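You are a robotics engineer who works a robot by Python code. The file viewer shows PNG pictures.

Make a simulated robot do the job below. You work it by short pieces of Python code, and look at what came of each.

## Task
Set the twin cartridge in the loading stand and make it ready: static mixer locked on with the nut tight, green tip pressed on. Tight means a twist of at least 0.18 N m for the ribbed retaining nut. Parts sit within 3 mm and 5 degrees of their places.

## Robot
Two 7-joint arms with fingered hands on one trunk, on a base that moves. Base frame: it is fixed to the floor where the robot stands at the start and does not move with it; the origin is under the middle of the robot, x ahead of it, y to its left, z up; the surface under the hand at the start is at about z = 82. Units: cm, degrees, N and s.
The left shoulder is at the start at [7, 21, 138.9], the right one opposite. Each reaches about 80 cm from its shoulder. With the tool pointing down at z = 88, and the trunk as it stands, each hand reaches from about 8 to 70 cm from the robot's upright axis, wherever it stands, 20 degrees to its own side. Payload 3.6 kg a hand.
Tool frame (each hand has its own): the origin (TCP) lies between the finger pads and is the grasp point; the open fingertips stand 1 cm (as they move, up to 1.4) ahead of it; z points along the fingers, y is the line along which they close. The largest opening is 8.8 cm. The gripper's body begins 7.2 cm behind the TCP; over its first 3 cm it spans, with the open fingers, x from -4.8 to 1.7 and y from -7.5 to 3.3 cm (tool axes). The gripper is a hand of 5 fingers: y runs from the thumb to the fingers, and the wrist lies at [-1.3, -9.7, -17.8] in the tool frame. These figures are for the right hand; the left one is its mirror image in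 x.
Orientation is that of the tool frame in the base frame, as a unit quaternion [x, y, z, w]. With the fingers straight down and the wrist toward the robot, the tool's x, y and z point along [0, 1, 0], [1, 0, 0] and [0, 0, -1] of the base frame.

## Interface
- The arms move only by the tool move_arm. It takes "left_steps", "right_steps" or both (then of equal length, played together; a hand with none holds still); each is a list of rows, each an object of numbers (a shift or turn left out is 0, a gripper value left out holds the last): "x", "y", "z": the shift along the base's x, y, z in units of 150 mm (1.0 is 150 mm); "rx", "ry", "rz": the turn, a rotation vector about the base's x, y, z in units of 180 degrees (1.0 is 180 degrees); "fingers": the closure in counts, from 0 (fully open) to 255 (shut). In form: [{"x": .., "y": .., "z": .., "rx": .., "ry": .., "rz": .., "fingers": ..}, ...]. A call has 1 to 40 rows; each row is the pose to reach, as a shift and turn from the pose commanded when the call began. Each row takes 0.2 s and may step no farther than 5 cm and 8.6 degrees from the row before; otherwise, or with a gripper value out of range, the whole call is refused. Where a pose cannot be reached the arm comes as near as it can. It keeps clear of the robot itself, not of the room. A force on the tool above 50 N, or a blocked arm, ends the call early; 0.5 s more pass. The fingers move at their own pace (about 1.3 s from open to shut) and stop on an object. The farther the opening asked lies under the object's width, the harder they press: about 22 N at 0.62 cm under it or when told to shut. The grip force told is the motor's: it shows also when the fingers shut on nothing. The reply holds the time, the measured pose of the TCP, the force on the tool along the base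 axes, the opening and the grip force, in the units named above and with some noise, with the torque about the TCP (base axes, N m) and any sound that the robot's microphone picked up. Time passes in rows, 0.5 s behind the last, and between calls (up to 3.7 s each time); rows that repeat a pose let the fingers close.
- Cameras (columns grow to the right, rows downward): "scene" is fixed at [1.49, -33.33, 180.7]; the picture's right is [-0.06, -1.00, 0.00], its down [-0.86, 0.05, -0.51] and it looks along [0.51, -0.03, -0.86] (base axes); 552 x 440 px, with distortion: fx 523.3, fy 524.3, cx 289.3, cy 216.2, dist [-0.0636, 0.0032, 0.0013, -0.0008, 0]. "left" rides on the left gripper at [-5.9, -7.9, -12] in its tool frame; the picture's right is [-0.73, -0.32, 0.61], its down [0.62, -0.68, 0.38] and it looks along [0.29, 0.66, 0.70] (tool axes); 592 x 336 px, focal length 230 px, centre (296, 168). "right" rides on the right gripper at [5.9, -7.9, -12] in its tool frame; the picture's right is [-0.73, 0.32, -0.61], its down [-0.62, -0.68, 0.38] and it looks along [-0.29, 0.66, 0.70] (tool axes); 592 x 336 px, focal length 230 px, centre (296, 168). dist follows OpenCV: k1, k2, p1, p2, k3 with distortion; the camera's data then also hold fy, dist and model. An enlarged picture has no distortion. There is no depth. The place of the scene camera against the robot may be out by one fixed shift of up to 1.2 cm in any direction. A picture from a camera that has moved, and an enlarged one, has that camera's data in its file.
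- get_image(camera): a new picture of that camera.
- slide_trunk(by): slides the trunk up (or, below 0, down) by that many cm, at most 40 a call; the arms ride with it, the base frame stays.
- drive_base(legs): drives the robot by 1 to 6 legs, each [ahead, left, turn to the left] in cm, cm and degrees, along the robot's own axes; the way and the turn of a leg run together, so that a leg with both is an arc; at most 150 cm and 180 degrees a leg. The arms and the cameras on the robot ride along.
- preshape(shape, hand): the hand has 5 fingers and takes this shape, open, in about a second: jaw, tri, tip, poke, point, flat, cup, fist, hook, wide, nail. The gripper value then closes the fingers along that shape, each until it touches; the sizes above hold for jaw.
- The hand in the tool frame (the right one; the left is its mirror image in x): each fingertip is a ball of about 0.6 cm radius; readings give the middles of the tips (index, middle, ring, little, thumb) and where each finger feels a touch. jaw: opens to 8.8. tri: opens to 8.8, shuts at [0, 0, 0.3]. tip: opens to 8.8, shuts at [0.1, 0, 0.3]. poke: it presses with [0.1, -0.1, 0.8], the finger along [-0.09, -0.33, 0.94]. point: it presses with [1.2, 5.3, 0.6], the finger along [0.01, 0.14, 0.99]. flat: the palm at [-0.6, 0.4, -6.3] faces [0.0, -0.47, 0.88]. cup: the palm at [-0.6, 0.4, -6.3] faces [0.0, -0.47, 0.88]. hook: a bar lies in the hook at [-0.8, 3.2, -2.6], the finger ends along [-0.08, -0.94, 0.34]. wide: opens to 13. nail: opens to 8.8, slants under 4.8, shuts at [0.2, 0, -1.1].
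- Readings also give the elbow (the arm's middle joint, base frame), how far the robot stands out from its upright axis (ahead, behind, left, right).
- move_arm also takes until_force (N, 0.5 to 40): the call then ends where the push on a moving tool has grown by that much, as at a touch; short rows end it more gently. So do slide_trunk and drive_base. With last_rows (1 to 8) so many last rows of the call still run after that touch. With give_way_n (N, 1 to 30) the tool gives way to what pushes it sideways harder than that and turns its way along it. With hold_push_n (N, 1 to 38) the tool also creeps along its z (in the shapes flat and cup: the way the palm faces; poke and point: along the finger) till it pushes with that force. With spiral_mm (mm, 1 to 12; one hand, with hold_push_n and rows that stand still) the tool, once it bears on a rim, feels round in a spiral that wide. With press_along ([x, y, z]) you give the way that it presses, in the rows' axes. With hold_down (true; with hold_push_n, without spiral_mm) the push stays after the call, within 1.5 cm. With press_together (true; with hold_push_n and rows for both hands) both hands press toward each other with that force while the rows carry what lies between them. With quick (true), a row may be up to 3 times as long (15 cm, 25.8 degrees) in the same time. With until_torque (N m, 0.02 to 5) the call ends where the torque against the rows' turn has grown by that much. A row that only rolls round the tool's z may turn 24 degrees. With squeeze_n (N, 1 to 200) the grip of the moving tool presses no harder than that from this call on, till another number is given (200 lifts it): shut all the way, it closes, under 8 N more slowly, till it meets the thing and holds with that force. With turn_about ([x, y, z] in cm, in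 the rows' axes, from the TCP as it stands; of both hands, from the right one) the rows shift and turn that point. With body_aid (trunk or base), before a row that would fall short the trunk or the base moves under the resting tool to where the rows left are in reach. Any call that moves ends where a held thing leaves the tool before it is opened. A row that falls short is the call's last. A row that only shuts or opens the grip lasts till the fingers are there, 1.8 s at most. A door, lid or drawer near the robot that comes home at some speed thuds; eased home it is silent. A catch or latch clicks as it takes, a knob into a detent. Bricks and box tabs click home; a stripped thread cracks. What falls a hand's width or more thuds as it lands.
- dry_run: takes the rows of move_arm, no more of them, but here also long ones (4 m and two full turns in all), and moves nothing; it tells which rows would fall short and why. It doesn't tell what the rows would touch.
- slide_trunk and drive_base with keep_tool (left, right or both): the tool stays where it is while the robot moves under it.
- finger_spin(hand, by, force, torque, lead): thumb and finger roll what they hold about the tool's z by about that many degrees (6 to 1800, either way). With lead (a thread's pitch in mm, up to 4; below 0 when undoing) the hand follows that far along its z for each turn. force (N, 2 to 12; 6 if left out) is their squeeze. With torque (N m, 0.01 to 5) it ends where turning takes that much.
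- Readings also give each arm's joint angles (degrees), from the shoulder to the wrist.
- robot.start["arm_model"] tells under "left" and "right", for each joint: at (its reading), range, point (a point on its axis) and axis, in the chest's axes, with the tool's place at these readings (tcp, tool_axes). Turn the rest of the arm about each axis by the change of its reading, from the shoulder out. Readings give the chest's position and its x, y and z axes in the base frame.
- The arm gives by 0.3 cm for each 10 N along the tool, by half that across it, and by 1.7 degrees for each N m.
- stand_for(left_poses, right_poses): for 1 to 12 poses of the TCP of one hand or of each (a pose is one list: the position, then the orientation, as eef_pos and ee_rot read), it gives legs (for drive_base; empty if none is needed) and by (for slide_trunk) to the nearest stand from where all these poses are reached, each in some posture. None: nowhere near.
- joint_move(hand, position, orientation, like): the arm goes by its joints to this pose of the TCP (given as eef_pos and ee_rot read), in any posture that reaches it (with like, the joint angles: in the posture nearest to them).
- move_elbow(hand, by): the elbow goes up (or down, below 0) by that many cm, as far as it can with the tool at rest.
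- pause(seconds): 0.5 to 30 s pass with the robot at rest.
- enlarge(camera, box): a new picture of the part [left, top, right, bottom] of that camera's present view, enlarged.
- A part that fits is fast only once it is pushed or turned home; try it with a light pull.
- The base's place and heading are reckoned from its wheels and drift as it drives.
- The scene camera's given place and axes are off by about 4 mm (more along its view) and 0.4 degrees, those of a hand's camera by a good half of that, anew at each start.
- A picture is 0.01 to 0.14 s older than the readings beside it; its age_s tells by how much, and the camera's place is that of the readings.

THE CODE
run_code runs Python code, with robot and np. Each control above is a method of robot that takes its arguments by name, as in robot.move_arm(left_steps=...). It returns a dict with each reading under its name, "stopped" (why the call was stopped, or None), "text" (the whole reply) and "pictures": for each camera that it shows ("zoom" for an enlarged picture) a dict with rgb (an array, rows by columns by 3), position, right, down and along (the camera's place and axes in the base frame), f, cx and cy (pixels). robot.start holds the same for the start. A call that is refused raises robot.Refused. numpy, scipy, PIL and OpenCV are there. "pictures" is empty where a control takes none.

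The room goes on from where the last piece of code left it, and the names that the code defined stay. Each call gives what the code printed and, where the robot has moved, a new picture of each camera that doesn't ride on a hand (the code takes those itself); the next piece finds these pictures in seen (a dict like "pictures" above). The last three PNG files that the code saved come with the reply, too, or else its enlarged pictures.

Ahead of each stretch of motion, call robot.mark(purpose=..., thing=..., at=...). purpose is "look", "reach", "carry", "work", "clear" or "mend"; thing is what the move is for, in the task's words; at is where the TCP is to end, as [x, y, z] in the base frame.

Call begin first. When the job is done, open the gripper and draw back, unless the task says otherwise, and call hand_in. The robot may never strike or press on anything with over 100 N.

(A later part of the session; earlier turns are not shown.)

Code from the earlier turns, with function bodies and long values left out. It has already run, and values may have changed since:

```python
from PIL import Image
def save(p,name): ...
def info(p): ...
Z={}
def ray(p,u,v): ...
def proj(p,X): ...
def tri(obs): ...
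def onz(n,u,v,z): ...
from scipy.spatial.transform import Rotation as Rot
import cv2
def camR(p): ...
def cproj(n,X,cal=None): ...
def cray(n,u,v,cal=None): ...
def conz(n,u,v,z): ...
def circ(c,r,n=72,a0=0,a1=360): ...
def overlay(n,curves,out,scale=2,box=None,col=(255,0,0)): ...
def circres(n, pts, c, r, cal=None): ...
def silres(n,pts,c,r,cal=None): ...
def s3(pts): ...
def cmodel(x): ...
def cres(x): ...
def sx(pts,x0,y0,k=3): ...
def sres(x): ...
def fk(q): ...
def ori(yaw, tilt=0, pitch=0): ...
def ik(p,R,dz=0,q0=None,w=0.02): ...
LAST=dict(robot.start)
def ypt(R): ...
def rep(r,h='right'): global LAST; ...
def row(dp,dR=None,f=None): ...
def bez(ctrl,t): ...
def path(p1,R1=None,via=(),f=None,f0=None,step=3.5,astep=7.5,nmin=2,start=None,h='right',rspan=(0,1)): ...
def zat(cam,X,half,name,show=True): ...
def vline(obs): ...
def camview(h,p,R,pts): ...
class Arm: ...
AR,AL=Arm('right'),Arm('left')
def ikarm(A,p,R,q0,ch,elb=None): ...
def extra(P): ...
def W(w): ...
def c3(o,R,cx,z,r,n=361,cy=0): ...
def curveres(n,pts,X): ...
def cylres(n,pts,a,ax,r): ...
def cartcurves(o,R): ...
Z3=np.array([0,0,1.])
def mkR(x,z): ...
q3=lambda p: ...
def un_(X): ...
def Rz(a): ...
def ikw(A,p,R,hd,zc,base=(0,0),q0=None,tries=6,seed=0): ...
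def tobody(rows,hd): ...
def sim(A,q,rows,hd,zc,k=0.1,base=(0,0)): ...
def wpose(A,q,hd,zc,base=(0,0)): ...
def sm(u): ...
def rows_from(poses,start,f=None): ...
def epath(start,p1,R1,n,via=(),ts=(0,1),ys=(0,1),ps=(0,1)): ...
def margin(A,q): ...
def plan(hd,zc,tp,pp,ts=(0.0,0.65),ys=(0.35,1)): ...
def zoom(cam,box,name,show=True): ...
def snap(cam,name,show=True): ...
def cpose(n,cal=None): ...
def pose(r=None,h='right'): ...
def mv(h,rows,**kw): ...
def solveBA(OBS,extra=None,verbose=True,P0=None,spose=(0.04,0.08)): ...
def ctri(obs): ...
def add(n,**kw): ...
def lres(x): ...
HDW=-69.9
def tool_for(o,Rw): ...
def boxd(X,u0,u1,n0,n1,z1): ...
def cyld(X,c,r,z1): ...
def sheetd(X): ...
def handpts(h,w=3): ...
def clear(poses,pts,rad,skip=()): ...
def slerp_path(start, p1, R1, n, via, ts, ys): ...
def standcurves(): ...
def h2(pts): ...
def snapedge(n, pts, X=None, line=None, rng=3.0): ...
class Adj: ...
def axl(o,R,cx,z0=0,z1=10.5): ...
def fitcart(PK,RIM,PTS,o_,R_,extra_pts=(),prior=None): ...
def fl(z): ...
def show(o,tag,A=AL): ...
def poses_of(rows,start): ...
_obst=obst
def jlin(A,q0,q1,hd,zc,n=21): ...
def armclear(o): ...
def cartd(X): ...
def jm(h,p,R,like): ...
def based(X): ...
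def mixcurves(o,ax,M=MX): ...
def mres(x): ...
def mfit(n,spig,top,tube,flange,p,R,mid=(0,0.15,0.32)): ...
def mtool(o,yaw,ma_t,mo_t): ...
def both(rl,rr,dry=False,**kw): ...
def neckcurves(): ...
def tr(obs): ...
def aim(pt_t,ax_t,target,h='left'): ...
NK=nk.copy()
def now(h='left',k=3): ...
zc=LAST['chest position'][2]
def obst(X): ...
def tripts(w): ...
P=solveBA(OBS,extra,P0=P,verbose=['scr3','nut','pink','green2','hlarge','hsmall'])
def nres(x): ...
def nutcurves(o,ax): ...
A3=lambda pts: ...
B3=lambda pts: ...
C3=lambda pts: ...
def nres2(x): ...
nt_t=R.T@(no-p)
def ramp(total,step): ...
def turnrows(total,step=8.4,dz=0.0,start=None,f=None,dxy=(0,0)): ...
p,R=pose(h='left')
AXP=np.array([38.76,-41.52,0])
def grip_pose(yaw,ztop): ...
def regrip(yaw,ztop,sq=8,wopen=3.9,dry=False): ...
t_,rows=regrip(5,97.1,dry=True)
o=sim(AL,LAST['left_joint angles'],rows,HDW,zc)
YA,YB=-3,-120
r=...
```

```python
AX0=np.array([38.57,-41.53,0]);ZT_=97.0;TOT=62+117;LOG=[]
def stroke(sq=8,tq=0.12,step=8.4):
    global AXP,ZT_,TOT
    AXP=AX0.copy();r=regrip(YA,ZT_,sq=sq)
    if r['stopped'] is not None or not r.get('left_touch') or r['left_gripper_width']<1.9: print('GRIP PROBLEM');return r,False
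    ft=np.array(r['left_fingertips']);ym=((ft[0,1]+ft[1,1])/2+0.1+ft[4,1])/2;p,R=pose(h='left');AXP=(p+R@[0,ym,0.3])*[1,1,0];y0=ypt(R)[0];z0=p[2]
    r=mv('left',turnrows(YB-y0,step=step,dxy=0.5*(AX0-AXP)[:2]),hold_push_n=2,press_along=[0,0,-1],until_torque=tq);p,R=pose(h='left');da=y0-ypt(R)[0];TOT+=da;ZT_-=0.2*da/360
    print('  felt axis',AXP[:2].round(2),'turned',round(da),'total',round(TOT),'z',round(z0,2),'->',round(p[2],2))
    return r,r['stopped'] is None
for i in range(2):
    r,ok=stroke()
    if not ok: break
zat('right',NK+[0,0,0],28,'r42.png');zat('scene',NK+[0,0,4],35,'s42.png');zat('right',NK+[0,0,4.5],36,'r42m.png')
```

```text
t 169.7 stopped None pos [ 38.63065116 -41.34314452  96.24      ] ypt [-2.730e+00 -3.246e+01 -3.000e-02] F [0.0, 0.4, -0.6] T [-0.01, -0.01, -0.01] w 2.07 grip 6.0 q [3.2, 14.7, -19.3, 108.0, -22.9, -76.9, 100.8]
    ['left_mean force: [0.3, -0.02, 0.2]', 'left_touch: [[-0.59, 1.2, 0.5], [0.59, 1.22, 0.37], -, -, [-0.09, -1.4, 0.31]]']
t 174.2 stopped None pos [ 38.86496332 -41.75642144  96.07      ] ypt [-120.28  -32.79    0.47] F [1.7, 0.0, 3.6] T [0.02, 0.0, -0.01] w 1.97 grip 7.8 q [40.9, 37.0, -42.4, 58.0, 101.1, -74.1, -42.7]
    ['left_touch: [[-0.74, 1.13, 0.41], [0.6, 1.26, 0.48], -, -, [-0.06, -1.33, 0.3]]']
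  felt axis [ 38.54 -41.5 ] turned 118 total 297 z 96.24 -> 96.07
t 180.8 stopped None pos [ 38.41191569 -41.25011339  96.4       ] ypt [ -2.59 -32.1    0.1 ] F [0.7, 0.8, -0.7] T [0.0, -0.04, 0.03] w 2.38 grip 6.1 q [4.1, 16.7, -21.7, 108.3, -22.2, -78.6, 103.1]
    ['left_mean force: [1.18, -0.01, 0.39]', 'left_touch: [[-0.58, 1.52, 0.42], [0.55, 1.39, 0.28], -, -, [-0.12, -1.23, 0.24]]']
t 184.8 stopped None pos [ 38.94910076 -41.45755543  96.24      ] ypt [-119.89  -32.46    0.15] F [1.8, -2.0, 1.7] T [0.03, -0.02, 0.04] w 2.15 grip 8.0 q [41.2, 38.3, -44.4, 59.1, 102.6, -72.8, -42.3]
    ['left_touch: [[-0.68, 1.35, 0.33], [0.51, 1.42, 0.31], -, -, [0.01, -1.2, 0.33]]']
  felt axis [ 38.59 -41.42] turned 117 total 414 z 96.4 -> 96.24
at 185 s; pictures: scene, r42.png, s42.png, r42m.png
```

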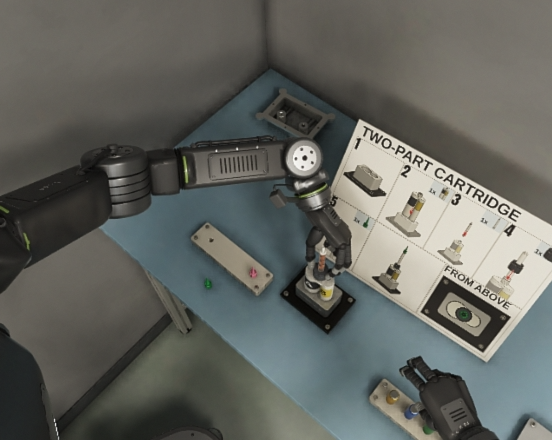

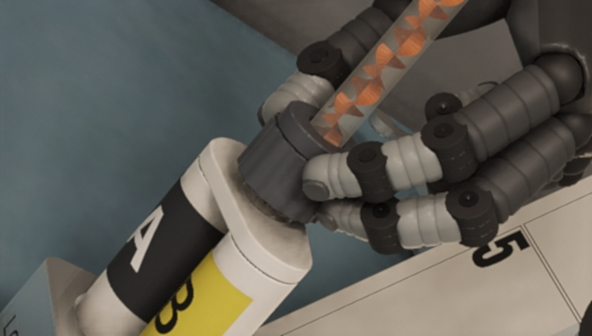

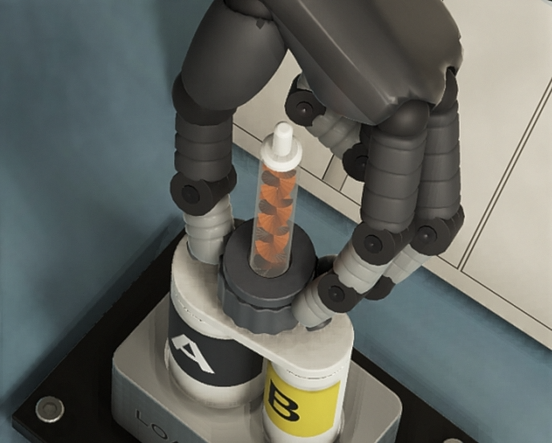

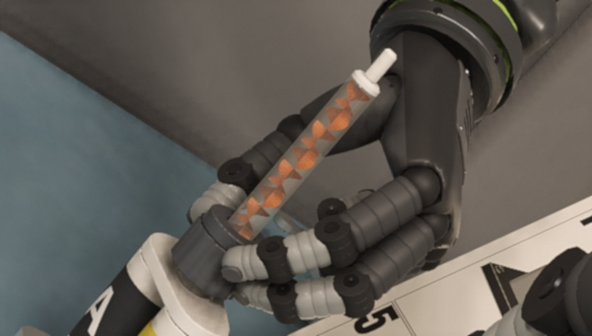

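```python
def crop(n,box,k): return np.asarray(Image.fromarray(np.asarray(Z[n]['rgb']).astype(np.uint8)[box[1]:box[3],box[0]:box[2]]).resize(((box[2]-box[0])*k,(box[3]-box[1])*k),Image.BICUBIC))
def upright(n,X,half=3.2,px=110):
    # resample the picture onto a vertical plane through X that faces the camera
    o,_=cpose(n);d=(np.array(X)-o)*[1,1,0];d/=np.linalg.norm(d);e=np.cross(d,Z3);s_=np.arange(-half*px,half*px)/px
    G=np.array(X)+s_[None,:,None]*e*0.75-s_[:,None,None]*Z3*0.75;uv=cproj(n,G.reshape(-1,3)).reshape(len(s_),len(s_),2).astype(np.float32)
    return cv2.remap(np.asarray(Z[n]['rgb']).astype(np.uint8),uv[...,0],uv[...,1],cv2.INTER_CUBIC)
X_=[38.57,-41.53,95.3]
ims=[upright(n,X_,2.6,100) for n in ('r38b.png','r41.png','r42.png')]
im=np.hstack(ims).astype(float);im=(np.clip(im/200,0,1)**0.7*255).astype(np.uint8);im[::40,::6]=[255,0,0];Image.fromarray(im).save('a.png')
```

```text
at 185 s; pictures: a.png
```

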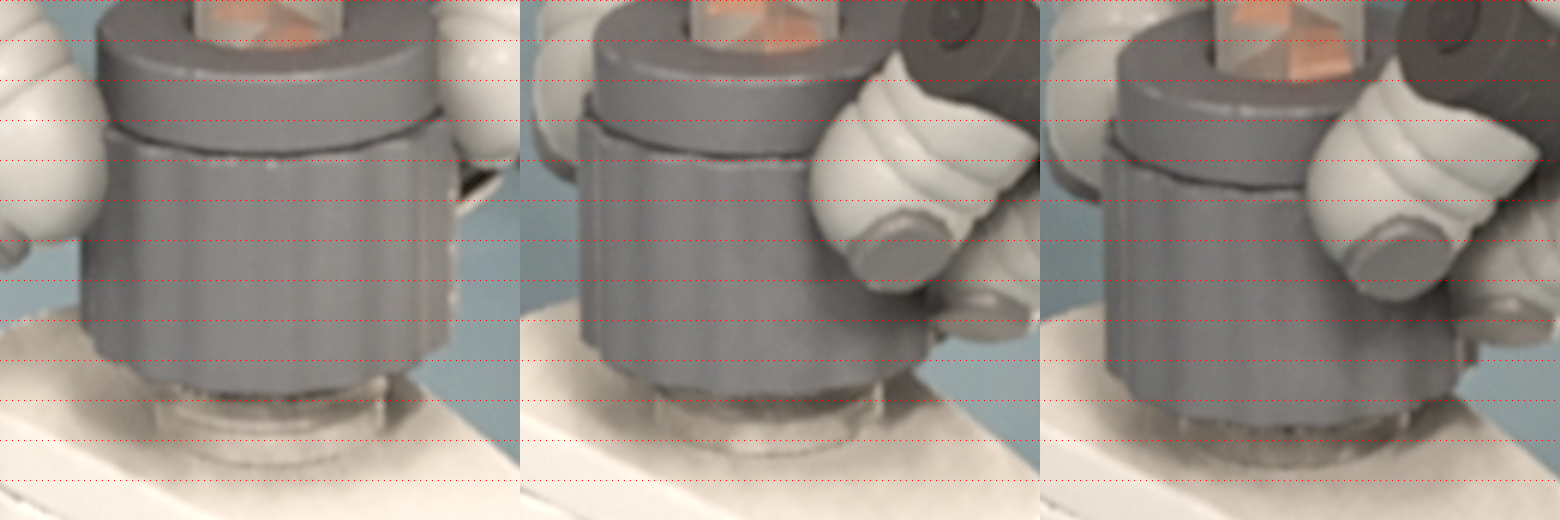

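```python
for i in range(4):
    r,ok=stroke()
    if not ok: break
zat('right',NK+[0,0,0],28,'r43.png',show=False);zat('scene',NK+[0,0,4],35,'s43.png')
def strip(names,out='a.png'):
    im=np.hstack([upright(n,X_,2.6,100) for n in names]).astype(float);im=(np.clip(im/200,0,1)**0.7*255).astype(np.uint8);im[::40,::6]=[255,0,0];Image.fromarray(im).save(out)
strip(['r42.png','r43.png'])
```

```text
t 191.9 stopped None pos [ 38.41011949 -41.38010099  96.19      ] ypt [ -3.22 -32.01   0.53] F [1.0, 0.7, 0.8] T [-0.02, -0.02, 0.06] w 2.15 grip 5.6 q [4.6, 17.9, -23.1, 107.9, -21.9, -78.5, 104.4]
    ['left_mean force: [0.48, -0.43, 0.15]', 'left_touch: [[-0.58, 1.43, 0.34], [0.61, 1.44, 0.4], -, -, [-0.05, -1.05, 0.21]]']
t 195.7 stopped None pos [ 38.61913226 -41.45299585  95.91      ] ypt [-120.1   -32.18    0.88] F [1.1, -0.9, 3.0] T [-0.02, 0.0, 0.03] w 2.23 grip 8.1 q [41.7, 38.8, -46.5, 58.9, 104.6, -71.3, -43.2]
    ['left_touch: [[-0.59, 1.43, 0.29], [0.6, 1.47, 0.39], -, -, [0.01, -1.17, 0.2]]']
  felt axis [ 38.53 -41.55] turned 117 total 531 z 96.19 -> 95.91
t 202.6 stopped None pos [ 38.6194086  -41.43299776  96.08      ] ypt [ -2.88 -32.54  -0.07] F [-0.5, -0.3, -0.3] T [-0.02, -0.01, 0.01] w 2.2 grip 8.1 q [4.8, 18.9, -23.2, 107.8, -20.8, -78.1, 105.4]
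    ['left_mean force: [0.25, -0.09, 0.02]', 'left_touch: [[-0.54, 1.36, 0.27], [0.67, 1.3, 0.34], -, -, [0.0, -1.31, 0.2]]']
t 207.2 stopped None pos [ 38.88717212 -41.59671306  95.98      ] ypt [-120.14  -32.53    0.49] F [1.2, -1.1, 1.6] T [-0.02, 0.01, 0.04] w 2.19 grip 7.6 q [42.3, 38.3, -46.7, 58.0, 104.4, -71.9, -43.2]
    ['left_touch: [[-0.64, 1.17, 0.28], [0.7, 1.33, 0.31], -, -, [-0.04, -1.3, 0.13]]']
  felt axis [ 38.59 -41.59] turned 117 total 648 z 96.08 -> 95.98
t 214.1 stopped None pos [ 38.46011472 -41.38079183  96.14      ] ypt [-3.16e+00 -3.22e+01  1.00e-02] F [1.1, 0.3, 0.4] T [-0.02, -0.04, 0.05] w 2.29 grip 8.4 q [5.0, 19.2, -23.9, 107.9, -20.7, -78.7, 105.6]
    ['left_mean force: [1.48, -0.28, 0.04]', 'left_touch: [[-0.5, 1.41, 0.32], [0.63, 1.3, 0.37], -, -, [0.0, -1.27, 0.22]]']
t 218.3 stopped None pos [ 38.77732079 -41.58519415  95.93      ] ypt [-119.85  -32.58    0.29] F [1.6, 0.0, 2.5] T [0.0, -0.02, 0.01] w 2.3 grip 7.4 q [42.3, 38.5, -47.2, 58.2, 104.7, -71.5, -43.0]
    ['left_touch: [[-0.66, 1.32, 0.16], [0.58, 1.43, 0.27], -, -, [0.11, -1.3, 0.19]]']
  felt axis [ 38.47 -41.54] turned 117 total 765 z 96.14 -> 95.93
t 225.1 stopped None pos [ 38.33150882 -41.27900518  95.93      ] ypt [ -2.9  -32.35   0.27] F [0.4, 1.0, -0.7] T [-0.02, 0.0, 0.03] w 2.33 grip 8.0 q [4.9, 19.1, -24.2, 107.6, -21.3, -78.5, 106.2]
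    ['left_mean force: [0.58, 0.35, 0.47]', 'left_touch: [[-0.68, 1.69, 0.39], [0.58, 1.6, 0.39], -, -, [0.04, -0.99, 0.16]]']
t 228.8 stopped None pos [ 39.07116184 -41.30922778  95.72      ] ypt [-120.04  -32.41    0.54] F [1.8, -2.3, 2.3] T [0.02, -0.01, 0.05] w 2.17 grip 7.7 q [42.6, 39.0, -48.0, 57.7, 105.7, -71.4, -44.0]
    ['left_touch: [[-0.7, 1.66, 0.29], [0.47, 1.64, 0.47], -, -, [0.03, -0.88, 0.26]]']
  felt axis [ 38.66 -41.46] turned 117 total 882 z 95.93 -> 95.72
at 229 s; pictures: scene, s43.png, a.png
```

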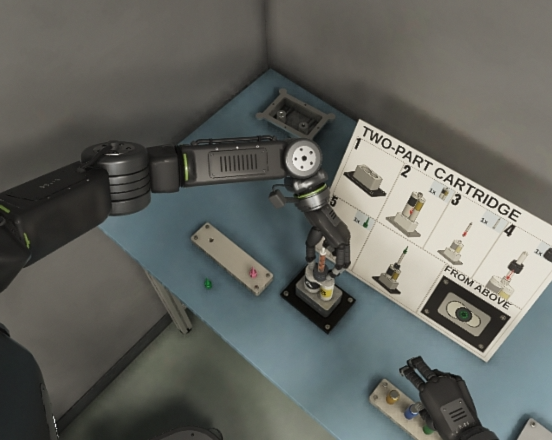

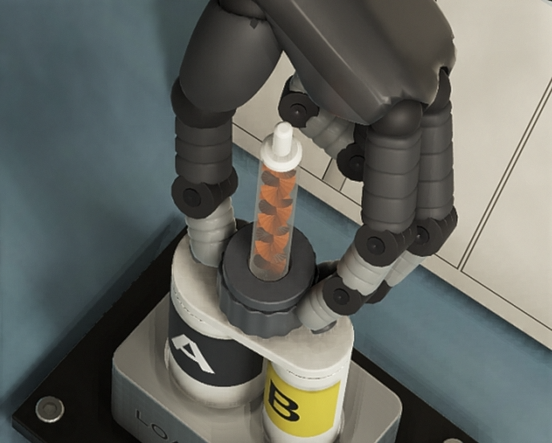

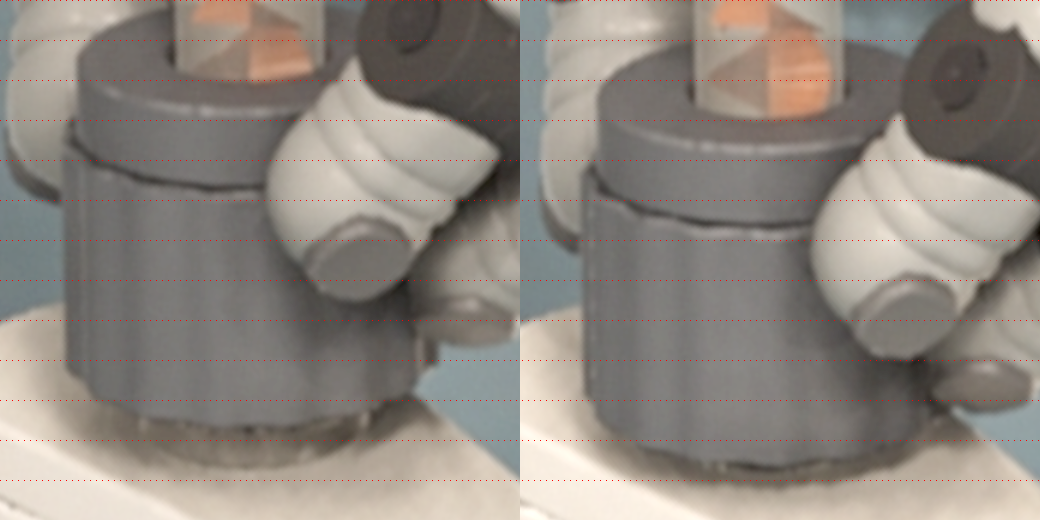

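```python
ZT_=96.66
for i in range(3):
    r,ok=stroke(sq=12,tq=0.11,step=7)
    if not ok or r['left_torque'][2]>0.085: break
print(r['left_fingertips'])
zat('right',NK+[0,0,0],28,'r44.png',show=False);zat('scene',NK+[0,0,4],35,'s44.png');strip(['r43.png','r44.png'])
```

```text
t 235.3 stopped None pos [ 38.53121339 -41.30176665  96.08      ] ypt [ -2.81 -32.53   0.25] F [2.3, 0.0, 2.3] T [0.0, -0.05, 0.04] w 2.08 grip 11.9 q [5.3, 20.0, -24.8, 107.8, -20.6, -78.9, 107.0]
    ['left_mean force: [1.42, 0.2, 0.72]', 'left_touch: [[-0.74, 1.32, 0.38], [0.36, 1.39, 0.58], -, -, [-0.01, -1.11, 0.38]]']
t 239.7 stopped None pos [ 38.76787442 -41.5450598   96.01      ] ypt [-120.26  -32.52    0.52] F [3.3, -2.3, 2.6] T [-0.02, 0.01, 0.05] w 2.03 grip 12.2 q [42.8, 38.7, -48.0, 58.1, 105.5, -71.5, -43.5]
    ['left_touch: [[-0.62, 1.29, 0.4], [0.57, 1.31, 0.39], -, -, [0.03, -1.3, 0.34]]']
  felt axis [ 38.61 -41.47] turned 117 total 999 z 96.08 -> 96.01
t 247.3 stopped None pos [ 38.46135824 -41.29080042  96.02      ] ypt [ -3.03 -32.51   0.15] F [1.7, 0.3, -0.2] T [0.03, -0.06, 0.01] w 2.23 grip 12.1 q [5.0, 19.3, -24.0, 107.7, -20.9, -78.2, 106.0]
    ['left_mean force: [1.86, -0.23, 0.08]', 'left_touch: [[-0.52, 1.31, 0.44], [0.61, 1.32, 0.37], -, -, [-0.01, -1.31, 0.27]]']
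t 251.5 stopped stopped in row 18 (left hand): the torque grew by the amount asked; the commanded pose is now the measured one pos [ 38.80524539 -41.73559434  95.87      ] ypt [-110.82  -32.52    0.81] F [1.4, -1.4, 0.9] T [-0.05, -0.03, 0.14] w 2.18 grip 12.4 q [37.7, 42.5, -45.7, 66.3, 104.3, -62.6, -34.2]
    ['left_touch: [[-0.64, 1.31, 0.39], [0.59, 1.23, 0.5], -, -, [-0.08, -1.38, 0.17]]']
  felt axis [ 38.49 -41.45] turned 108 total 1107 z 96.02 -> 95.87
[[-0.75, 1.62, 0.19], [0.76, 1.55, 0.24], [2.1, -0.38, -5.51], [3.05, -0.47, -5.91], [-0.09, -1.79, 0.17]]
at 252 s; pictures: scene, s44.png, a.png
```

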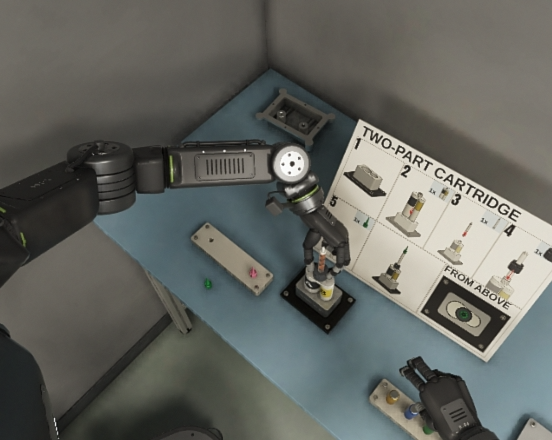

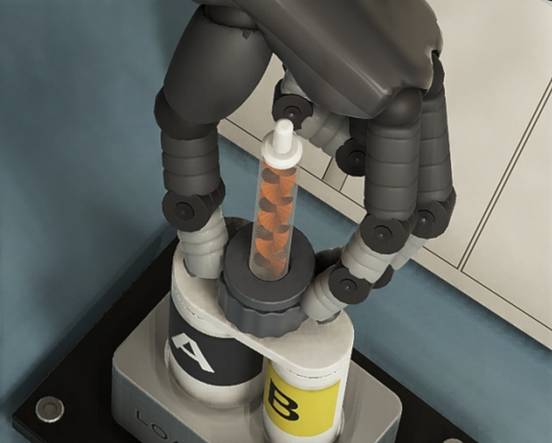

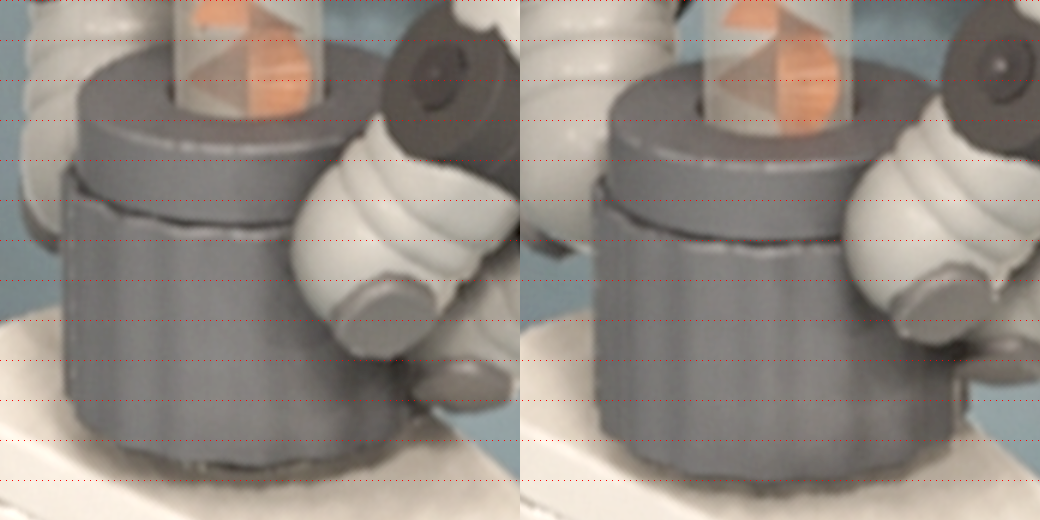

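```python
def torq(k=4):
    T=[]
    for i in range(k):
        r=robot.pause(seconds=0.5);T.append(r['left_torque'])
    rep(r,'left');T=np.array(T);print('torque z',T[:,2],'mean',T.mean(0).round(3),'F',r['left_mean force']);return T[:,2].mean()
p,R=pose(h='left');AXP=np.array([38.56,-41.55,0])
rows=[row([0,0,0],f=255)]+turnrows(-11,step=1.2)
r=mv('left',rows,squeeze_n=17,until_torque=0.11);print(r['left_fingertips'])
t=torq(3)
zat('right',NK+[0,0,0],28,'r45.png',show=False);strip(['r44.png','r45.png']);zat('left',NK+[0,0,1],40,'l45.png')
```

```text
t 254.4 stopped None pos [ 38.81400091 -41.82572392  95.71      ] ypt [-121.08  -32.56    1.14] F [1.0, -1.0, 2.5] T [-0.06, 0.0, 0.18] w 2.03 grip 16.6 q [42.7, 37.8, -46.7, 56.3, 105.0, -72.6, -45.0]
    ['left_touch: [[-0.52, 1.2, 0.28], [0.74, 1.29, 0.51], -, -, [-0.11, -1.34, 0.16]]']
[[-0.83, 1.47, 0.23], [0.93, 1.53, 0.28], [2.1, -0.38, -5.51], [3.05, -0.47, -5.91], [0.06, -1.66, 0.17]]
t 255.9 stopped None pos [ 38.79400282 -41.82544758  95.71      ] ypt [-121.08  -32.56    1.14] F [1.1, -0.7, 3.9] T [0.0, 0.03, 0.15] w 2.04 grip 16.1 q [42.8, 37.7, -46.7, 56.2, 105.0, -72.7, -45.0]
torque z [0.19 0.17 0.15] mean [-0.037  0.013  0.17 ] F [0.74, -0.57, 3.22]
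at 256 s; pictures: scene, a.png, l45.png
```

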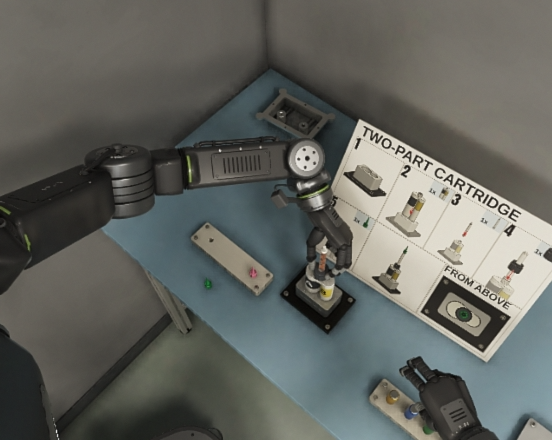

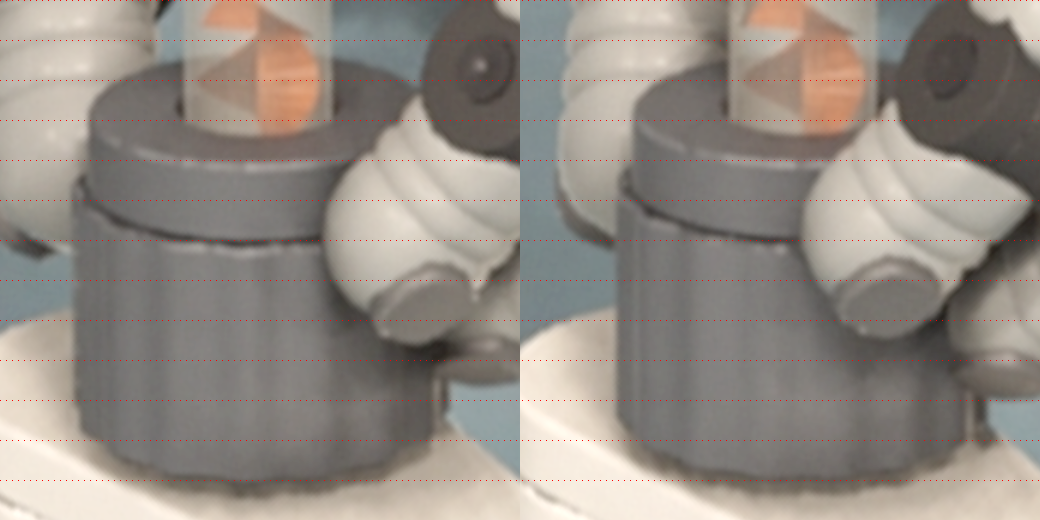

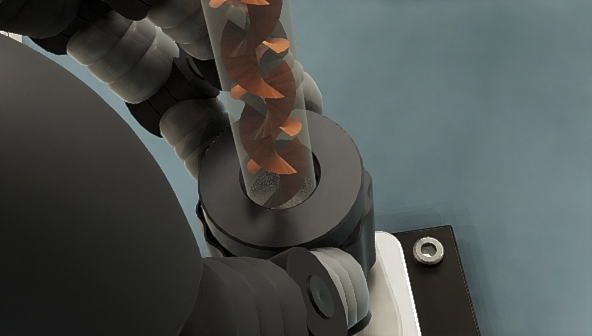

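```python
AXP=np.array([38.55,-41.52,0]);r=regrip(-55,96.42,sq=18);print(r['left_fingertips'])
t0=r['left_torque'][2]
if r['stopped'] is None and r.get('left_touch') and r['left_gripper_width']>1.8:
    ft=np.array(r['left_fingertips']);ym=((ft[0,1]+ft[1,1])/2+0.1+ft[4,1])/2;p,R=pose(h='left');AXP=(p+R@[0,ym,0.3])*[1,1,0];print(AXP)
    r=mv('left',turnrows(-55,step=2.0),until_torque=0.24);print(r['left_fingertips'])
    t=torq(3)
zat('right',NK+[0,0,0],28,'r46.png',show=False);strip(['r45.png','r46.png']);zat('scene',NK+[0,0,4],35,'s46.png')
```

```text
t 261.2 stopped None pos [ 38.60369375 -41.12275102  95.93      ] ypt [-55.33 -32.36  -0.23] F [0.1, -1.0, -0.2] T [-0.02, -0.03, -0.02] w 2.4 grip 12.7 q [14.3, 50.7, -37.1, 102.5, 34.2, -37.2, 66.5]
    ['left_mean force: [0.24, -0.38, 0.09]', 'left_touch: [[-0.52, 1.57, 0.5], [0.66, 1.62, 0.27], -, -, [-0.01, -1.03, 0.15]]']
[[-0.74, 1.95, 0.34], [0.73, 2.05, 0.31], [2.11, -0.63, -5.02], [2.99, -0.7, -5.54], [-0.01, -1.37, 0.16]]
[ 38.67795426 -41.51370956   0.        ]
t 267.2 stopped stopped in row 18 (left hand): the torque grew by the amount asked; the commanded pose is now the measured one pos [ 39.00992404 -41.39839018  95.98      ] ypt [-86.68 -32.78   0.22] F [3.3, 0.4, 0.4] T [-0.03, -0.03, 0.2] w 2.0 grip 18.5 q [31.1, 53.1, -50.5, 85.0, 94.9, -37.2, -2.9]
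    ['left_touch: [[-0.71, 1.46, 0.37], [0.47, 1.6, 0.72], -, -, [0.12, -0.98, 0.23]]']
[[-0.78, 1.76, 0.29], [0.81, 1.77, 0.32], [2.04, -0.33, -5.46], [3.12, -0.49, -5.96], [0.29, -1.34, 0.19]]
t 268.8 stopped None pos [ 39.01992309 -41.39852835  95.97      ] ypt [-86.68 -32.78   0.22] F [2.5, -0.7, -0.6] T [-0.03, -0.03, 0.2] w 2.05 grip 17.7 q [31.1, 53.1, -50.4, 85.0, 94.9, -37.1, -3.0]
torque z [0.21 0.13 0.2 ] mean [-0.017 -0.047  0.18 ] F [2.71, -0.76, -0.05]
at 269 s; pictures: scene, a.png, s46.png
```

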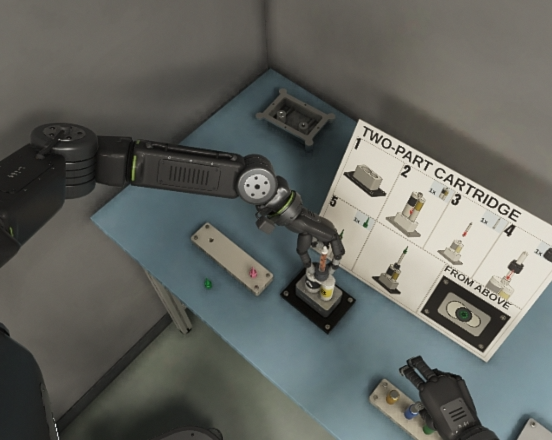

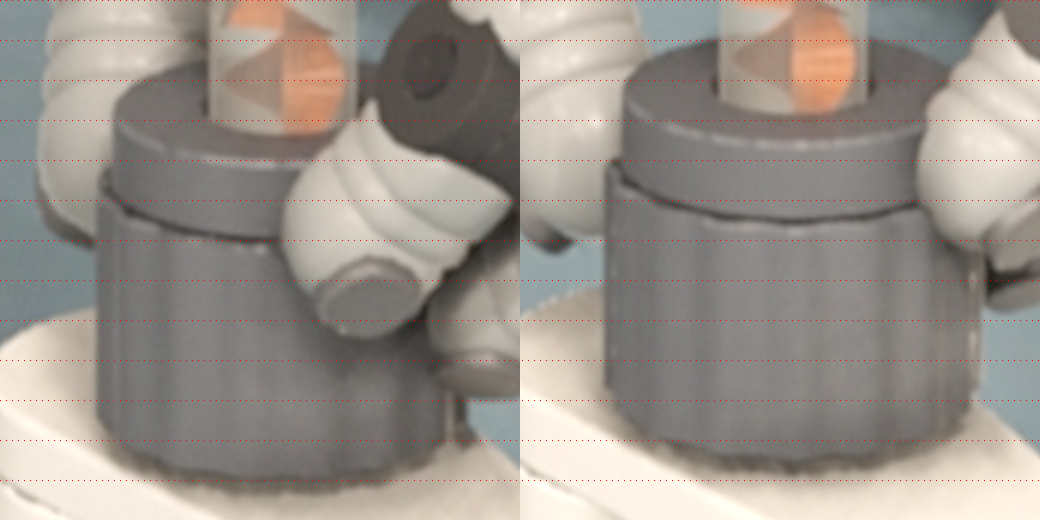

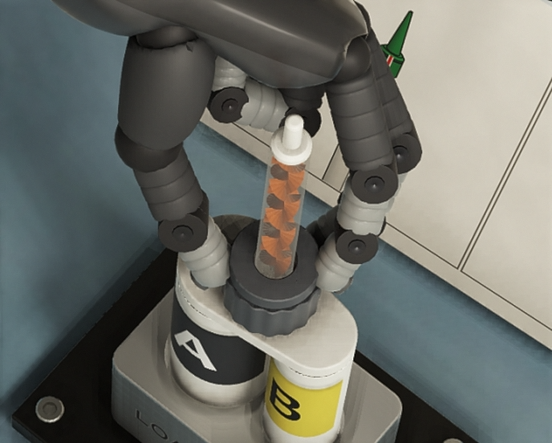

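```python
zat('left',NK+[0,0,0.5],40,'l46.png')
r=mv('left',turnrows(-14,step=1.5,dz=-0.15),until_torque=0.14);print(r['left_fingertips'])
t=torq(4)
zat('right',NK+[0,0,0],28,'r47.png',show=False);strip(['r46.png','r47.png']);zat('left',NK+[0,0,0.5],40,'l47.png')
```

```text
t 273.1 stopped stopped in row 12 (left hand): the torque grew by the amount asked; the commanded pose is now the measured one pos [ 39.29892918 -41.4723904   95.93      ] ypt [-99.39 -32.42   0.83] F [3.1, -1.6, -0.4] T [-0.11, -0.02, 0.26] w 2.06 grip 18.1 q [34.0, 48.4, -47.8, 75.9, 103.3, -49.6, -22.0]
    ['left_touch: [[-0.63, 1.61, 0.47], [0.45, 1.61, 0.82], -, -, [-0.04, -1.03, 0.14]]']
[[-0.68, 1.81, 0.22], [0.8, 1.82, 0.29], [2.04, -0.33, -5.46], [3.12, -0.49, -5.96], [-0.09, -1.4, 0.2]]
t 275.2 stopped None pos [ 39.31865093 -41.49266483  95.94      ] ypt [-99.26 -32.42   0.79] F [2.1, -1.3, 0.8] T [-0.03, -0.04, 0.26] w 2.07 grip 17.7 q [34.0, 48.4, -47.8, 75.8, 103.3, -49.7, -21.9]
torque z [0.28 0.28 0.25 0.26] mean [-0.05  -0.035  0.268] F [2.07, -0.97, 0.42]
at 275 s; pictures: scene, l46.png, a.png, l47.png
```

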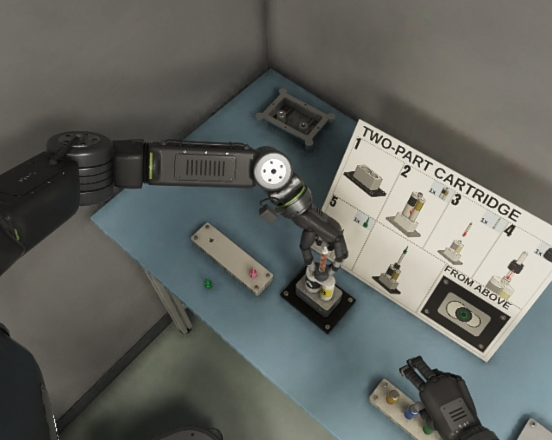

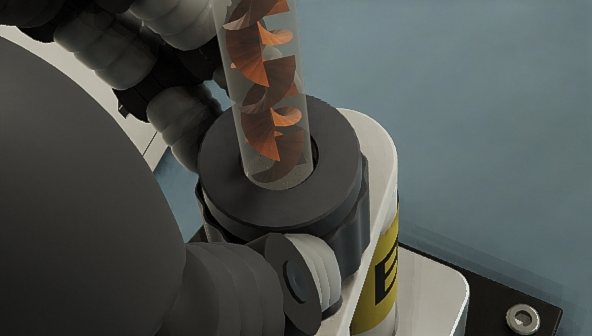

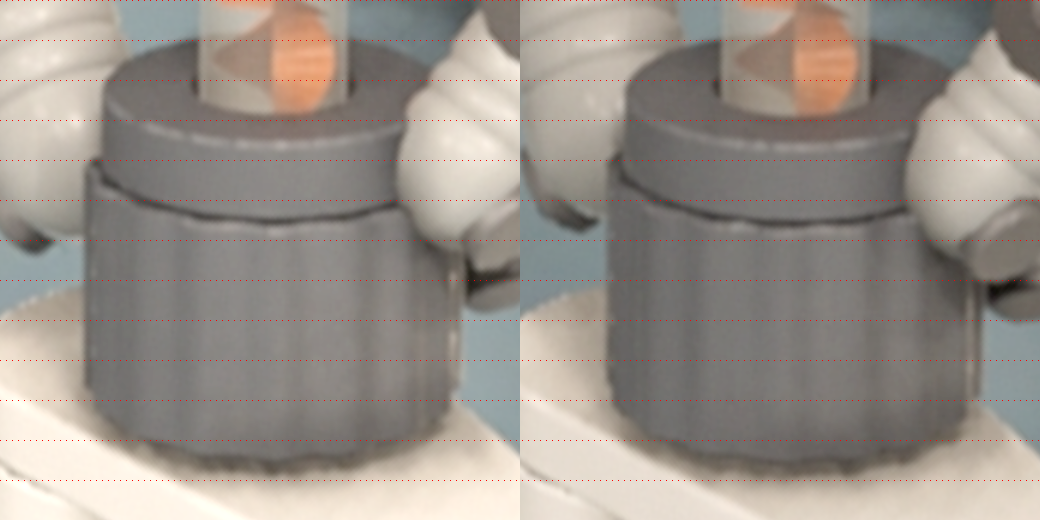

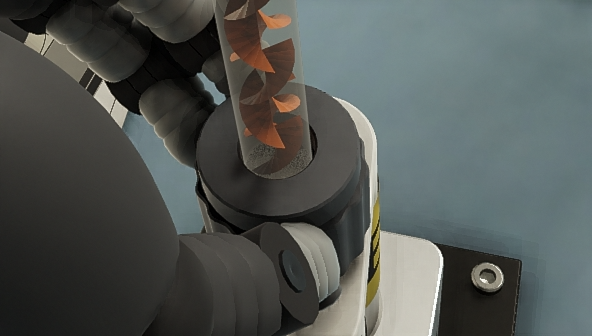

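```python
print([l for l in LAST['text'].split('\n') if 'trunk' in l or 'sound' in l or 'chest p' in l])
ql=np.array(LAST['left_joint angles']);p,R=pose(h='left');zc=LAST['chest position'][2]
G=P['green2'].copy();pgr=np.array([G[0],G[1],83.2])
def obst(X):
    d=_obst(X);d.pop('nut');d['cart']=np.minimum(cartd(X),cyld(X,NK,1.4,96.6));d['mixer']=cyld(X,np.array([38.65,-41.52]),0.55,105.1);return d
for yg in (-15,-30):
    Rg=ori(yg,0);tgt=pgr+[0,0,6.5]
    rows=path(tgt,Rg,via=[p-5*R[:,2],p-9*R[:,2]+[2,0,0],p+[7,8,9],tgt+[0,-4,10],tgt+[0,0,4]],h='left',rspan=(0.15,0.85),step=2.6,astep=8)
    o=sim(AL,ql,rows,HDW,zc);show(o,'to tip %d n=%d'%(yg,len(rows)));po=poses_of(rows,(p,R))
    print('  ',{k:v for k,v in clear(po,*tripts(4.2)).items() if v[0]<6},[clear([x],*tripts(4.2))['mixer'][0] for x in po[:12]])
    q=o[-1][0];o=sim(AL,q,path(pgr,Rg,start=wpose(AL,q,HDW,zc),step=1),HDW,zc);show(o,'  pick');print('  ',{k:v for k,v in clear([(pgr,Rg)],*tripts(2.8)).items() if v[0]<3});q=o[-1][0]
    for dz in (0,5):
      for yp in (-60,-75,-90):
        st=wpose(AL,q,HDW,zc+dz);pe=np.array([38.7,-41.5,107.2]);rows=path(pe,ori(yp,0),via=[st[0]+[0,0,9],[36,-36,100],pe+[-1,1,5],pe+[0,0,2]],start=st,rspan=(0.3,1),step=2.2,astep=6);o=sim(AL,q,rows,HDW,zc+dz);show(o,'  over dz %d yaw %d'%(dz,yp))
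```

```text
['trunk travel left (down, up): [-88.9, 5.1]', 'chest position: [0.39, -0.4, 135.33]']
to tip -15 n=22 min margin -10 maxstep 19.0 q [ 17.  66. -69. 122.   7. -86. 125.] elbow u,n,z [ 41. -25. 121.] max elbow u 43.8 wrist [ 15. -22. 108.]
   {'tray': (5.1, 21, 8), 'green': (3.3, 21, 4), 'cart': (0.4, 0, 8), 'mixer': (1.3, 0, 8)} [1.3, 1.3, 1.4, 1.6, 2.0, 2.7, 3.6, 4.8, 6.2, 7.6, 9.0, 10.6]
  pick min margin -5 maxstep 2.0 q [ 13.  58. -69. 108.   1. -79. 125.] elbow u,n,z [ 39. -26. 117.] max elbow u 40.71 wrist [ 15. -21. 101.]
   {'table': (0.2, 0, 4), 'tray': (0.9, 0, 9), 'green': (0.7, 0, 4)}
  over dz 0 yaw -60 min margin -12 maxstep 7.0 q [  85.   55. -104.  115.   41.  -67.   84.] elbow u,n,z [ 32. -13. 133.] max elbow u 39.41 wrist [  4.  -9. 125.]
  over dz 0 yaw -75 min margin -12 maxstep 6.0 q [ 75.  60. -91. 114.  44. -59.  62.] elbow u,n,z [ 34. -15. 131.] max elbow u 39.41 wrist [  6.  -8. 125.]
  over dz 0 yaw -90 min margin -11 maxstep 8.0 q [ 69.  62. -84. 112.  54. -52.  40.] elbow u,n,z [ 35. -16. 130.] max elbow u 39.4 wrist [  8.  -6. 125.]
  over dz 5 yaw -60 min margin -11 maxstep 6.0 q [ 71.  54. -95. 111.  33. -66.  83.] elbow u,n,z [ 31. -14. 133.] max elbow u 39.32 wrist [  4.  -9. 125.]
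  over dz 5 yaw -75 min margin -11 maxstep 6.0 q [ 62.  58. -85. 110.  37. -57.  62.] elbow u,n,z [ 33. -15. 132.] max elbow u 39.32 wrist [  6.  -8. 125.]
  over dz 5 yaw -90 min margin -10 maxstep 8.0 q [ 60.  60. -82. 108.  47. -47.  40.] elbow u,n,z [ 34. -16. 132.] max elbow u 39.35 wrist [  8.  -6. 125.]
to tip -30 n=18 min margin 2 maxstep 21.0 q [  6.  69. -59. 124.  -0. -75. 112.] elbow u,n,z [ 43. -26. 122.] max elbow u 44.3 wrist [ 17. -22. 108.]
   {'tray': (5.1, 17, 8), 'green': (3.3, 17, 4), 'cart': (0.4, 0, 8), 'mixer': (1.3, 0, 8)} [1.3, 1.3, 1.5, 1.9, 2.8, 3.9, 5.4, 6.8, 8.4, 10.2, 12.1, 14.0]
  pick min margin 6 maxstep 2.0 q [  1.  59. -56. 109.  -6. -68. 110.] elbow u,n,z [ 41. -28. 117.] max elbow u 42.59 wrist [ 17. -22. 101.]
   {'table': (0.2, 0, 4), 'tray': (0.8, 0, 9), 'green': (0.7, 0, 4)}
  over dz 0 yaw -60 min margin -5 maxstep 7.0 q [ 74.  56. -91. 115.  39. -71.  79.] elbow u,n,z [ 32. -14. 130.] max elbow u 41.31 wrist [  4.  -9. 125.]
  over dz 0 yaw -75 min margin -2 maxstep 5.0 q [ 61.  59. -74. 114.  43. -65.  56.] elbow u,n,z [ 34. -16. 127.] max elbow u 41.31 wrist [  6.  -8. 125.]
  over dz 0 yaw -90 min margin -2 maxstep 7.0 q [ 54.  60. -65. 112.  52. -58.  34.] elbow u,n,z [ 35. -17. 126.] max elbow u 41.31 wrist [  8.  -6. 125.]
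  over dz 5 yaw -60 min margin -2 maxstep 6.0 q [ 57.  54. -78. 111.  31. -71.  75.] elbow u,n,z [ 32. -15. 130.] max elbow u 41.24 wrist [  4.  -9. 125.]
  over dz 5 yaw -75 min margin -1 maxstep 5.0 q [ 48.  56. -67. 110.  35. -62.  54.] elbow u,n,z [ 34. -17. 128.] max elbow u 41.24 wrist [  6.  -8. 125.]
  over dz 5 yaw -90 min margin -1 maxstep 7.0 q [ 46.  57. -63. 108.  46. -54.  32.] elbow u,n,z [ 34. -18. 128.] max elbow u 41.24 wrist [  8.  -6. 125.]
at 275 s; pictures: none, as the robot has not moved
```

```python
pw_=p-7*R[:,2]+[1,3,0];rows_w=path(pw_,R,via=[p-4*R[:,2]],h='left',step=1.8);o=sim(AL,ql,rows_w,HDW,zc);show(o,'withdraw');qa=o[-1][0]
Bw=Rz(HDW)
for yg,tl,pt in ((-30,-8,3),(-45,-8,3),(-20,-8,3)):
  Rg=ori(yg,tl,pt);tgt=pgr+[0,0,6.0]
  for ey in (22,30):
    qb,e=ikarm(AL,Bw.T@(tgt-[0,0,zc]),Bw.T@Rg,np.array([-25,10,10,115,-5,-65,60.]),np.array([0.3,0,0]),ey)
    o,po=jlin(AL,qa,qb,HDW,zc);show(o,'to tip %d ey %d e%.2f'%(yg,ey,e));print('  ',{k:v for k,v in clear(po,*tripts(4.2)).items() if v[0]<5},armclear(o))
    o=sim(AL,qb,path(pgr,Rg,start=wpose(AL,qb,HDW,zc),step=1),HDW,zc);show(o,'  pick');q=o[-1][0]
    for dz in (0,5):
        st=wpose(AL,q,HDW,zc+dz);pe=np.array([38.7,-41.5,107.2]);rows=path(pe,ori(-78,tl,pt),via=[st[0]+[0,0,7],[38,-34,95],pe+[0,3,4],pe+[0,0,2]],start=st,rspan=(0.15,0.8),step=2.2,astep=6);o=sim(AL,q,rows,HDW,zc+dz);show(o,'  over dz %d'%dz)
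```

```text
withdraw min margin 25 maxstep 2.0 q [ 35.  57. -43.  80. 108. -56. -22.] elbow u,n,z [ 36. -19. 121.] max elbow u 35.77 wrist [ 20.   5. 116.]
to tip -30 ey 22 e0.00 min margin 22 maxstep 6.0 q [-29.   0.  17. 122.  -5. -55.  33.] elbow u,n,z [ 25. -52. 107.] max elbow u 35.77 wrist [ 20. -23. 106.]
   {'tray': (4.4, 19, 12), 'pink': (1.5, 18, 12), 'green': (2.8, 20, 4), 'stand': (3.7, 15, 12), 'cart': (-0.7, 8, 21), 'mixer': (-1.1, 2, 8)} {}
  pick min margin 23 maxstep 2.0 q [-29.   4.  13. 109.  -9. -44.  41.] elbow u,n,z [ 26. -51. 107.] max elbow u 26.5 wrist [ 20. -23. 100.]
  over dz 0 min margin 9 maxstep 6.0 q [ 29.  51. -34. 114.  43. -66.  38.] elbow u,n,z [ 34. -20. 119.] max elbow u 35.06 wrist [  9.  -7. 124.]
  over dz 5 min margin 12 maxstep 6.0 q [ 18.  42. -25. 110.  36. -65.  28.] elbow u,n,z [ 32. -24. 119.] max elbow u 32.97 wrist [  9.  -7. 124.]
to tip -30 ey 30 e0.00 min margin 22 maxstep 6.0 q [-33.  16.   7. 122.  -8. -57.  53.] elbow u,n,z [ 33. -49. 109.] max elbow u 35.77 wrist [ 20. -23. 106.]
   {'tray': (3.1, 16, 12), 'pink': (1.1, 17, 13), 'green': (2.8, 20, 4), 'stand': (2.8, 12, 13), 'cart': (-1.3, 4, 13), 'mixer': (-1.0, 3, 9)} {}
  pick min margin 23 maxstep 2.0 q [-30.  13.   5. 109. -12. -46.  55.] elbow u,n,z [ 31. -49. 108.] max elbow u 32.55 wrist [ 20. -23. 100.]
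  over dz 0 min margin 11 maxstep 6.0 q [ 30.  52. -36. 114.  43. -66.  38.] elbow u,n,z [ 35. -20. 119.] max elbow u 36.2 wrist [  9.  -7. 124.]
  over dz 5 min margin 14 maxstep 6.0 q [ 20.  44. -28. 110.  37. -64.  31.] elbow u,n,z [ 33. -23. 120.] max elbow u 34.89 wrist [  9.  -7. 124.]
to tip -45 ey 22 e0.00 min margin 23 maxstep 5.0 q [-29.  -0.  23. 121.  14. -53.   7.] elbow u,n,z [ 25. -52. 107.] max elbow u 35.77 wrist [ 22. -23. 106.]
   {'tray': (4.7, 20, 12), 'pink': (2.1, 18, 12), 'green': (2.8, 20, 4), 'stand': (4.7, 16, 12), 'cart': (-0.2, 14, 14), 'mixer': (-0.8, 2, 8)} {}
  pick min margin 23 maxstep 2.0 q [-29.   4.  18. 108.  12. -41.  12.] elbow u,n,z [ 27. -51. 107.] max elbow u 26.84 wrist [ 22. -23. 100.]
  over dz 0 min margin 8 maxstep 6.0 q [ 28.  51. -34. 114.  43. -67.  37.] elbow u,n,z [ 34. -20. 118.] max elbow u 34.2 wrist [  9.  -7. 124.]
  over dz 5 min margin 9 maxstep 5.0 q [ 17.  40. -22. 110.  36. -67.  26.] elbow u,n,z [ 32. -24. 118.] max elbow u 31.57 wrist [  9.  -7. 124.]
to tip -45 ey 30 e0.00 min margin 23 maxstep 5.0 q [-34.  16.  13. 121.   9. -50.  29.] elbow u,n,z [ 33. -50. 109.] max elbow u 35.77 wrist [ 22. -23. 106.]
   {'tray': (4.1, 18, 12), 'pink': (1.7, 18, 13), 'green': (2.8, 20, 4), 'stand': (3.6, 14, 13), 'cart': (-1.0, 5, 13), 'mixer': (-1.0, 4, 13)} {}
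  pick min margin 24 maxstep 2.0 q [-31.  14.  10. 108.   7. -39.  28.] elbow u,n,z [ 31. -49. 108.] max elbow u 32.84 wrist [ 22. -23. 100.]
  over dz 0 min margin 10 maxstep 6.0 q [ 29.  52. -35. 114.  43. -66.  38.] elbow u,n,z [ 34. -20. 119.] max elbow u 35.16 wrist [  9.  -7. 124.]
  over dz 5 min margin 12 maxstep 5.0 q [ 18.  42. -25. 110.  36. -65.  28.] elbow u,n,z [ 32. -24. 119.] max elbow u 33.05 wrist [  9.  -7. 124.]
to tip -20 ey 22 e0.00 min margin 22 maxstep 6.0 q [-28.   0.  13. 122. -16. -59.  48.] elbow u,n,z [ 25. -52. 107.] max elbow u 35.77 wrist [ 18. -23. 106.]
   {'tray': (4.1, 18, 12), 'pink': (1.4, 18, 13), 'green': (2.8, 20, 4), 'stand': (2.9, 15, 13), 'cart': (-1.4, 7, 21), 'mixer': (-1.1, 6, 21)} {}
  pick min margin 22 maxstep 2.0 q [-28.   4.   9. 109. -20. -50.  57.] elbow u,n,z [ 26. -50. 107.] max elbow u 26.14 wrist [ 18. -23. 100.]
  over dz 0 min margin 9 maxstep 7.0 q [ 29.  52. -35. 114.  43. -66.  38.] elbow u,n,z [ 34. -20. 119.] max elbow u 35.31 wrist [  9.  -7. 124.]
  over dz 5 min margin 13 maxstep 7.0 q [ 19.  43. -27. 110.  37. -64.  30.] elbow u,n,z [ 33. -23. 119.] max elbow u 33.76 wrist [  9.  -7. 124.]
to tip -20 ey 30 e0.00 min margin 17 maxstep 6.0 q [-31.  16.   3. 122. -16. -64.  66.] elbow u,n,z [ 32. -49. 109.] max elbow u 35.77 wrist [ 18. -23. 106.]
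   {'table': (4.2, 15, 12), 'tray': (2.4, 16, 12), 'pink': (1.0, 17, 13), 'green': (2.7, 19, 12), 'stand': (2.1, 13, 14), 'cart': (-2.0, 5, 14), 'mixer': (-1.1, 5, 14)} {}
  pick min margin 18 maxstep 2.0 q [-29.  12.   3. 109. -21. -53.  68.] elbow u,n,z [ 30. -49. 108.] max elbow u 31.96 wrist [ 18. -23. 100.]
  over dz 0 min margin 11 maxstep 7.0 q [ 30.  52. -36. 114.  43. -66.  38.] elbow u,n,z [ 34. -20. 119.] max elbow u 36.08 wrist [  9.  -7. 124.]
  over dz 5 min margin 14 maxstep 7.0 q [ 20.  45. -29. 110.  37. -63.  31.] elbow u,n,z [ 33. -23. 120.] max elbow u 34.99 wrist [  9.  -7. 124.]
at 275 s; pictures: none, as the robot has not moved
```

```python
Rg=ori(-38,-8,3);tgt=pgr+[0,0,6.0]
qb,e=ikarm(AL,Bw.T@(tgt-[0,0,zc]),Bw.T@Rg,np.array([-25,10,10,115,-5,-65,60.]),np.array([0.3,0,0]),25)
for pw_,Rw_ in (([49,-29,104],ori(-80,-25,0)),([48,-27,104],ori(-70,-20,0)),([46,-28,105],ori(-65,-20,0))):
    rows_w=path(pw_,Rw_,via=[p-4*R[:,2],p-8*R[:,2]+[1,1,0]],h='left',step=2.2,rspan=(0.3,1));o=sim(AL,ql,rows_w,HDW,zc);show(o,'withdraw');qa=o[-1][0]
    print('  ',[clear([x],*tripts(4.2))['mixer'][0] for x in poses_of(rows_w,(p,R))])
    o,po=jlin(AL,qa,qb,HDW,zc);show(o,'  to tip');print('  ',{k:v for k,v in clear(po,*tripts(4.2)).items() if v[0]<8},armclear(o))
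```

```text
withdraw min margin 26 maxstep 6.0 q [ 13.  88. -40. 105. 113. -27.  -7.] elbow u,n,z [ 45. -25. 133.] max elbow u 45.19 wrist [ 29.  -5. 120.]
   [1.3, 1.3, 1.5, 2.0, 3.0, 4.5, 6.1, 7.8, 9.6, 11.1, 12.0, 12.4]
  to tip min margin 23 maxstep 5.0 q [-31.   6.  16. 121.   3. -53.  27.] elbow u,n,z [ 28. -51. 108.] max elbow u 45.19 wrist [ 21. -23. 106.]
   {'table': (6.1, 20, 4), 'tray': (4.7, 20, 12), 'pink': (2.9, 18, 12), 'green': (2.8, 20, 4), 'stand': (7.1, 15, 12), 'cart': (3.0, 11, 13), 'mixer': (2.4, 9, 14)} {'wall': (-0.4, 0)}
withdraw min margin 27 maxstep 11.0 q [ 15.  95. -49. 117.  70. -17.  42.] elbow u,n,z [ 46. -26. 136.] max elbow u 45.86 wrist [ 28.  -9. 121.]
   [1.3, 1.3, 1.4, 1.8, 2.6, 3.9, 5.5, 7.1, 8.8, 10.7, 12.1, 13.1, 13.4]
  to tip min margin 23 maxstep 4.0 q [-31.   6.  16. 121.   3. -53.  27.] elbow u,n,z [ 28. -51. 108.] max elbow u 45.86 wrist [ 21. -23. 106.]
   {'table': (6.1, 20, 4), 'tray': (4.7, 20, 12), 'pink': (3.7, 19, 8), 'green': (2.8, 20, 4), 'cart': (3.3, 12, 12), 'mixer': (1.1, 10, 14)} {'wall': (-1.1, 0)}
withdraw min margin 21 maxstep 17.0 q [ 18.  94. -50. 123.  49. -24.  66.] elbow u,n,z [ 46. -26. 136.] max elbow u 45.82 wrist [ 25. -11. 122.]
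   [1.3, 1.3, 1.5, 1.8, 2.6, 3.9, 5.4, 7.1, 8.9, 10.5, 11.5, 11.8]
  to tip min margin 21 maxstep 4.0 q [-31.   6.  16. 121.   3. -53.  27.] elbow u,n,z [ 28. -51. 108.] max elbow u 45.82 wrist [ 21. -23. 106.]
   {'table': (6.1, 20, 4), 'tray': (4.7, 20, 12), 'pink': (3.8, 19, 8), 'green': (2.8, 20, 4), 'cart': (3.9, 14, 8), 'mixer': (0.4, 10, 14)} {'wall': (-1.0, 0)}
at 275 s; pictures: none, as the robot has not moved
```

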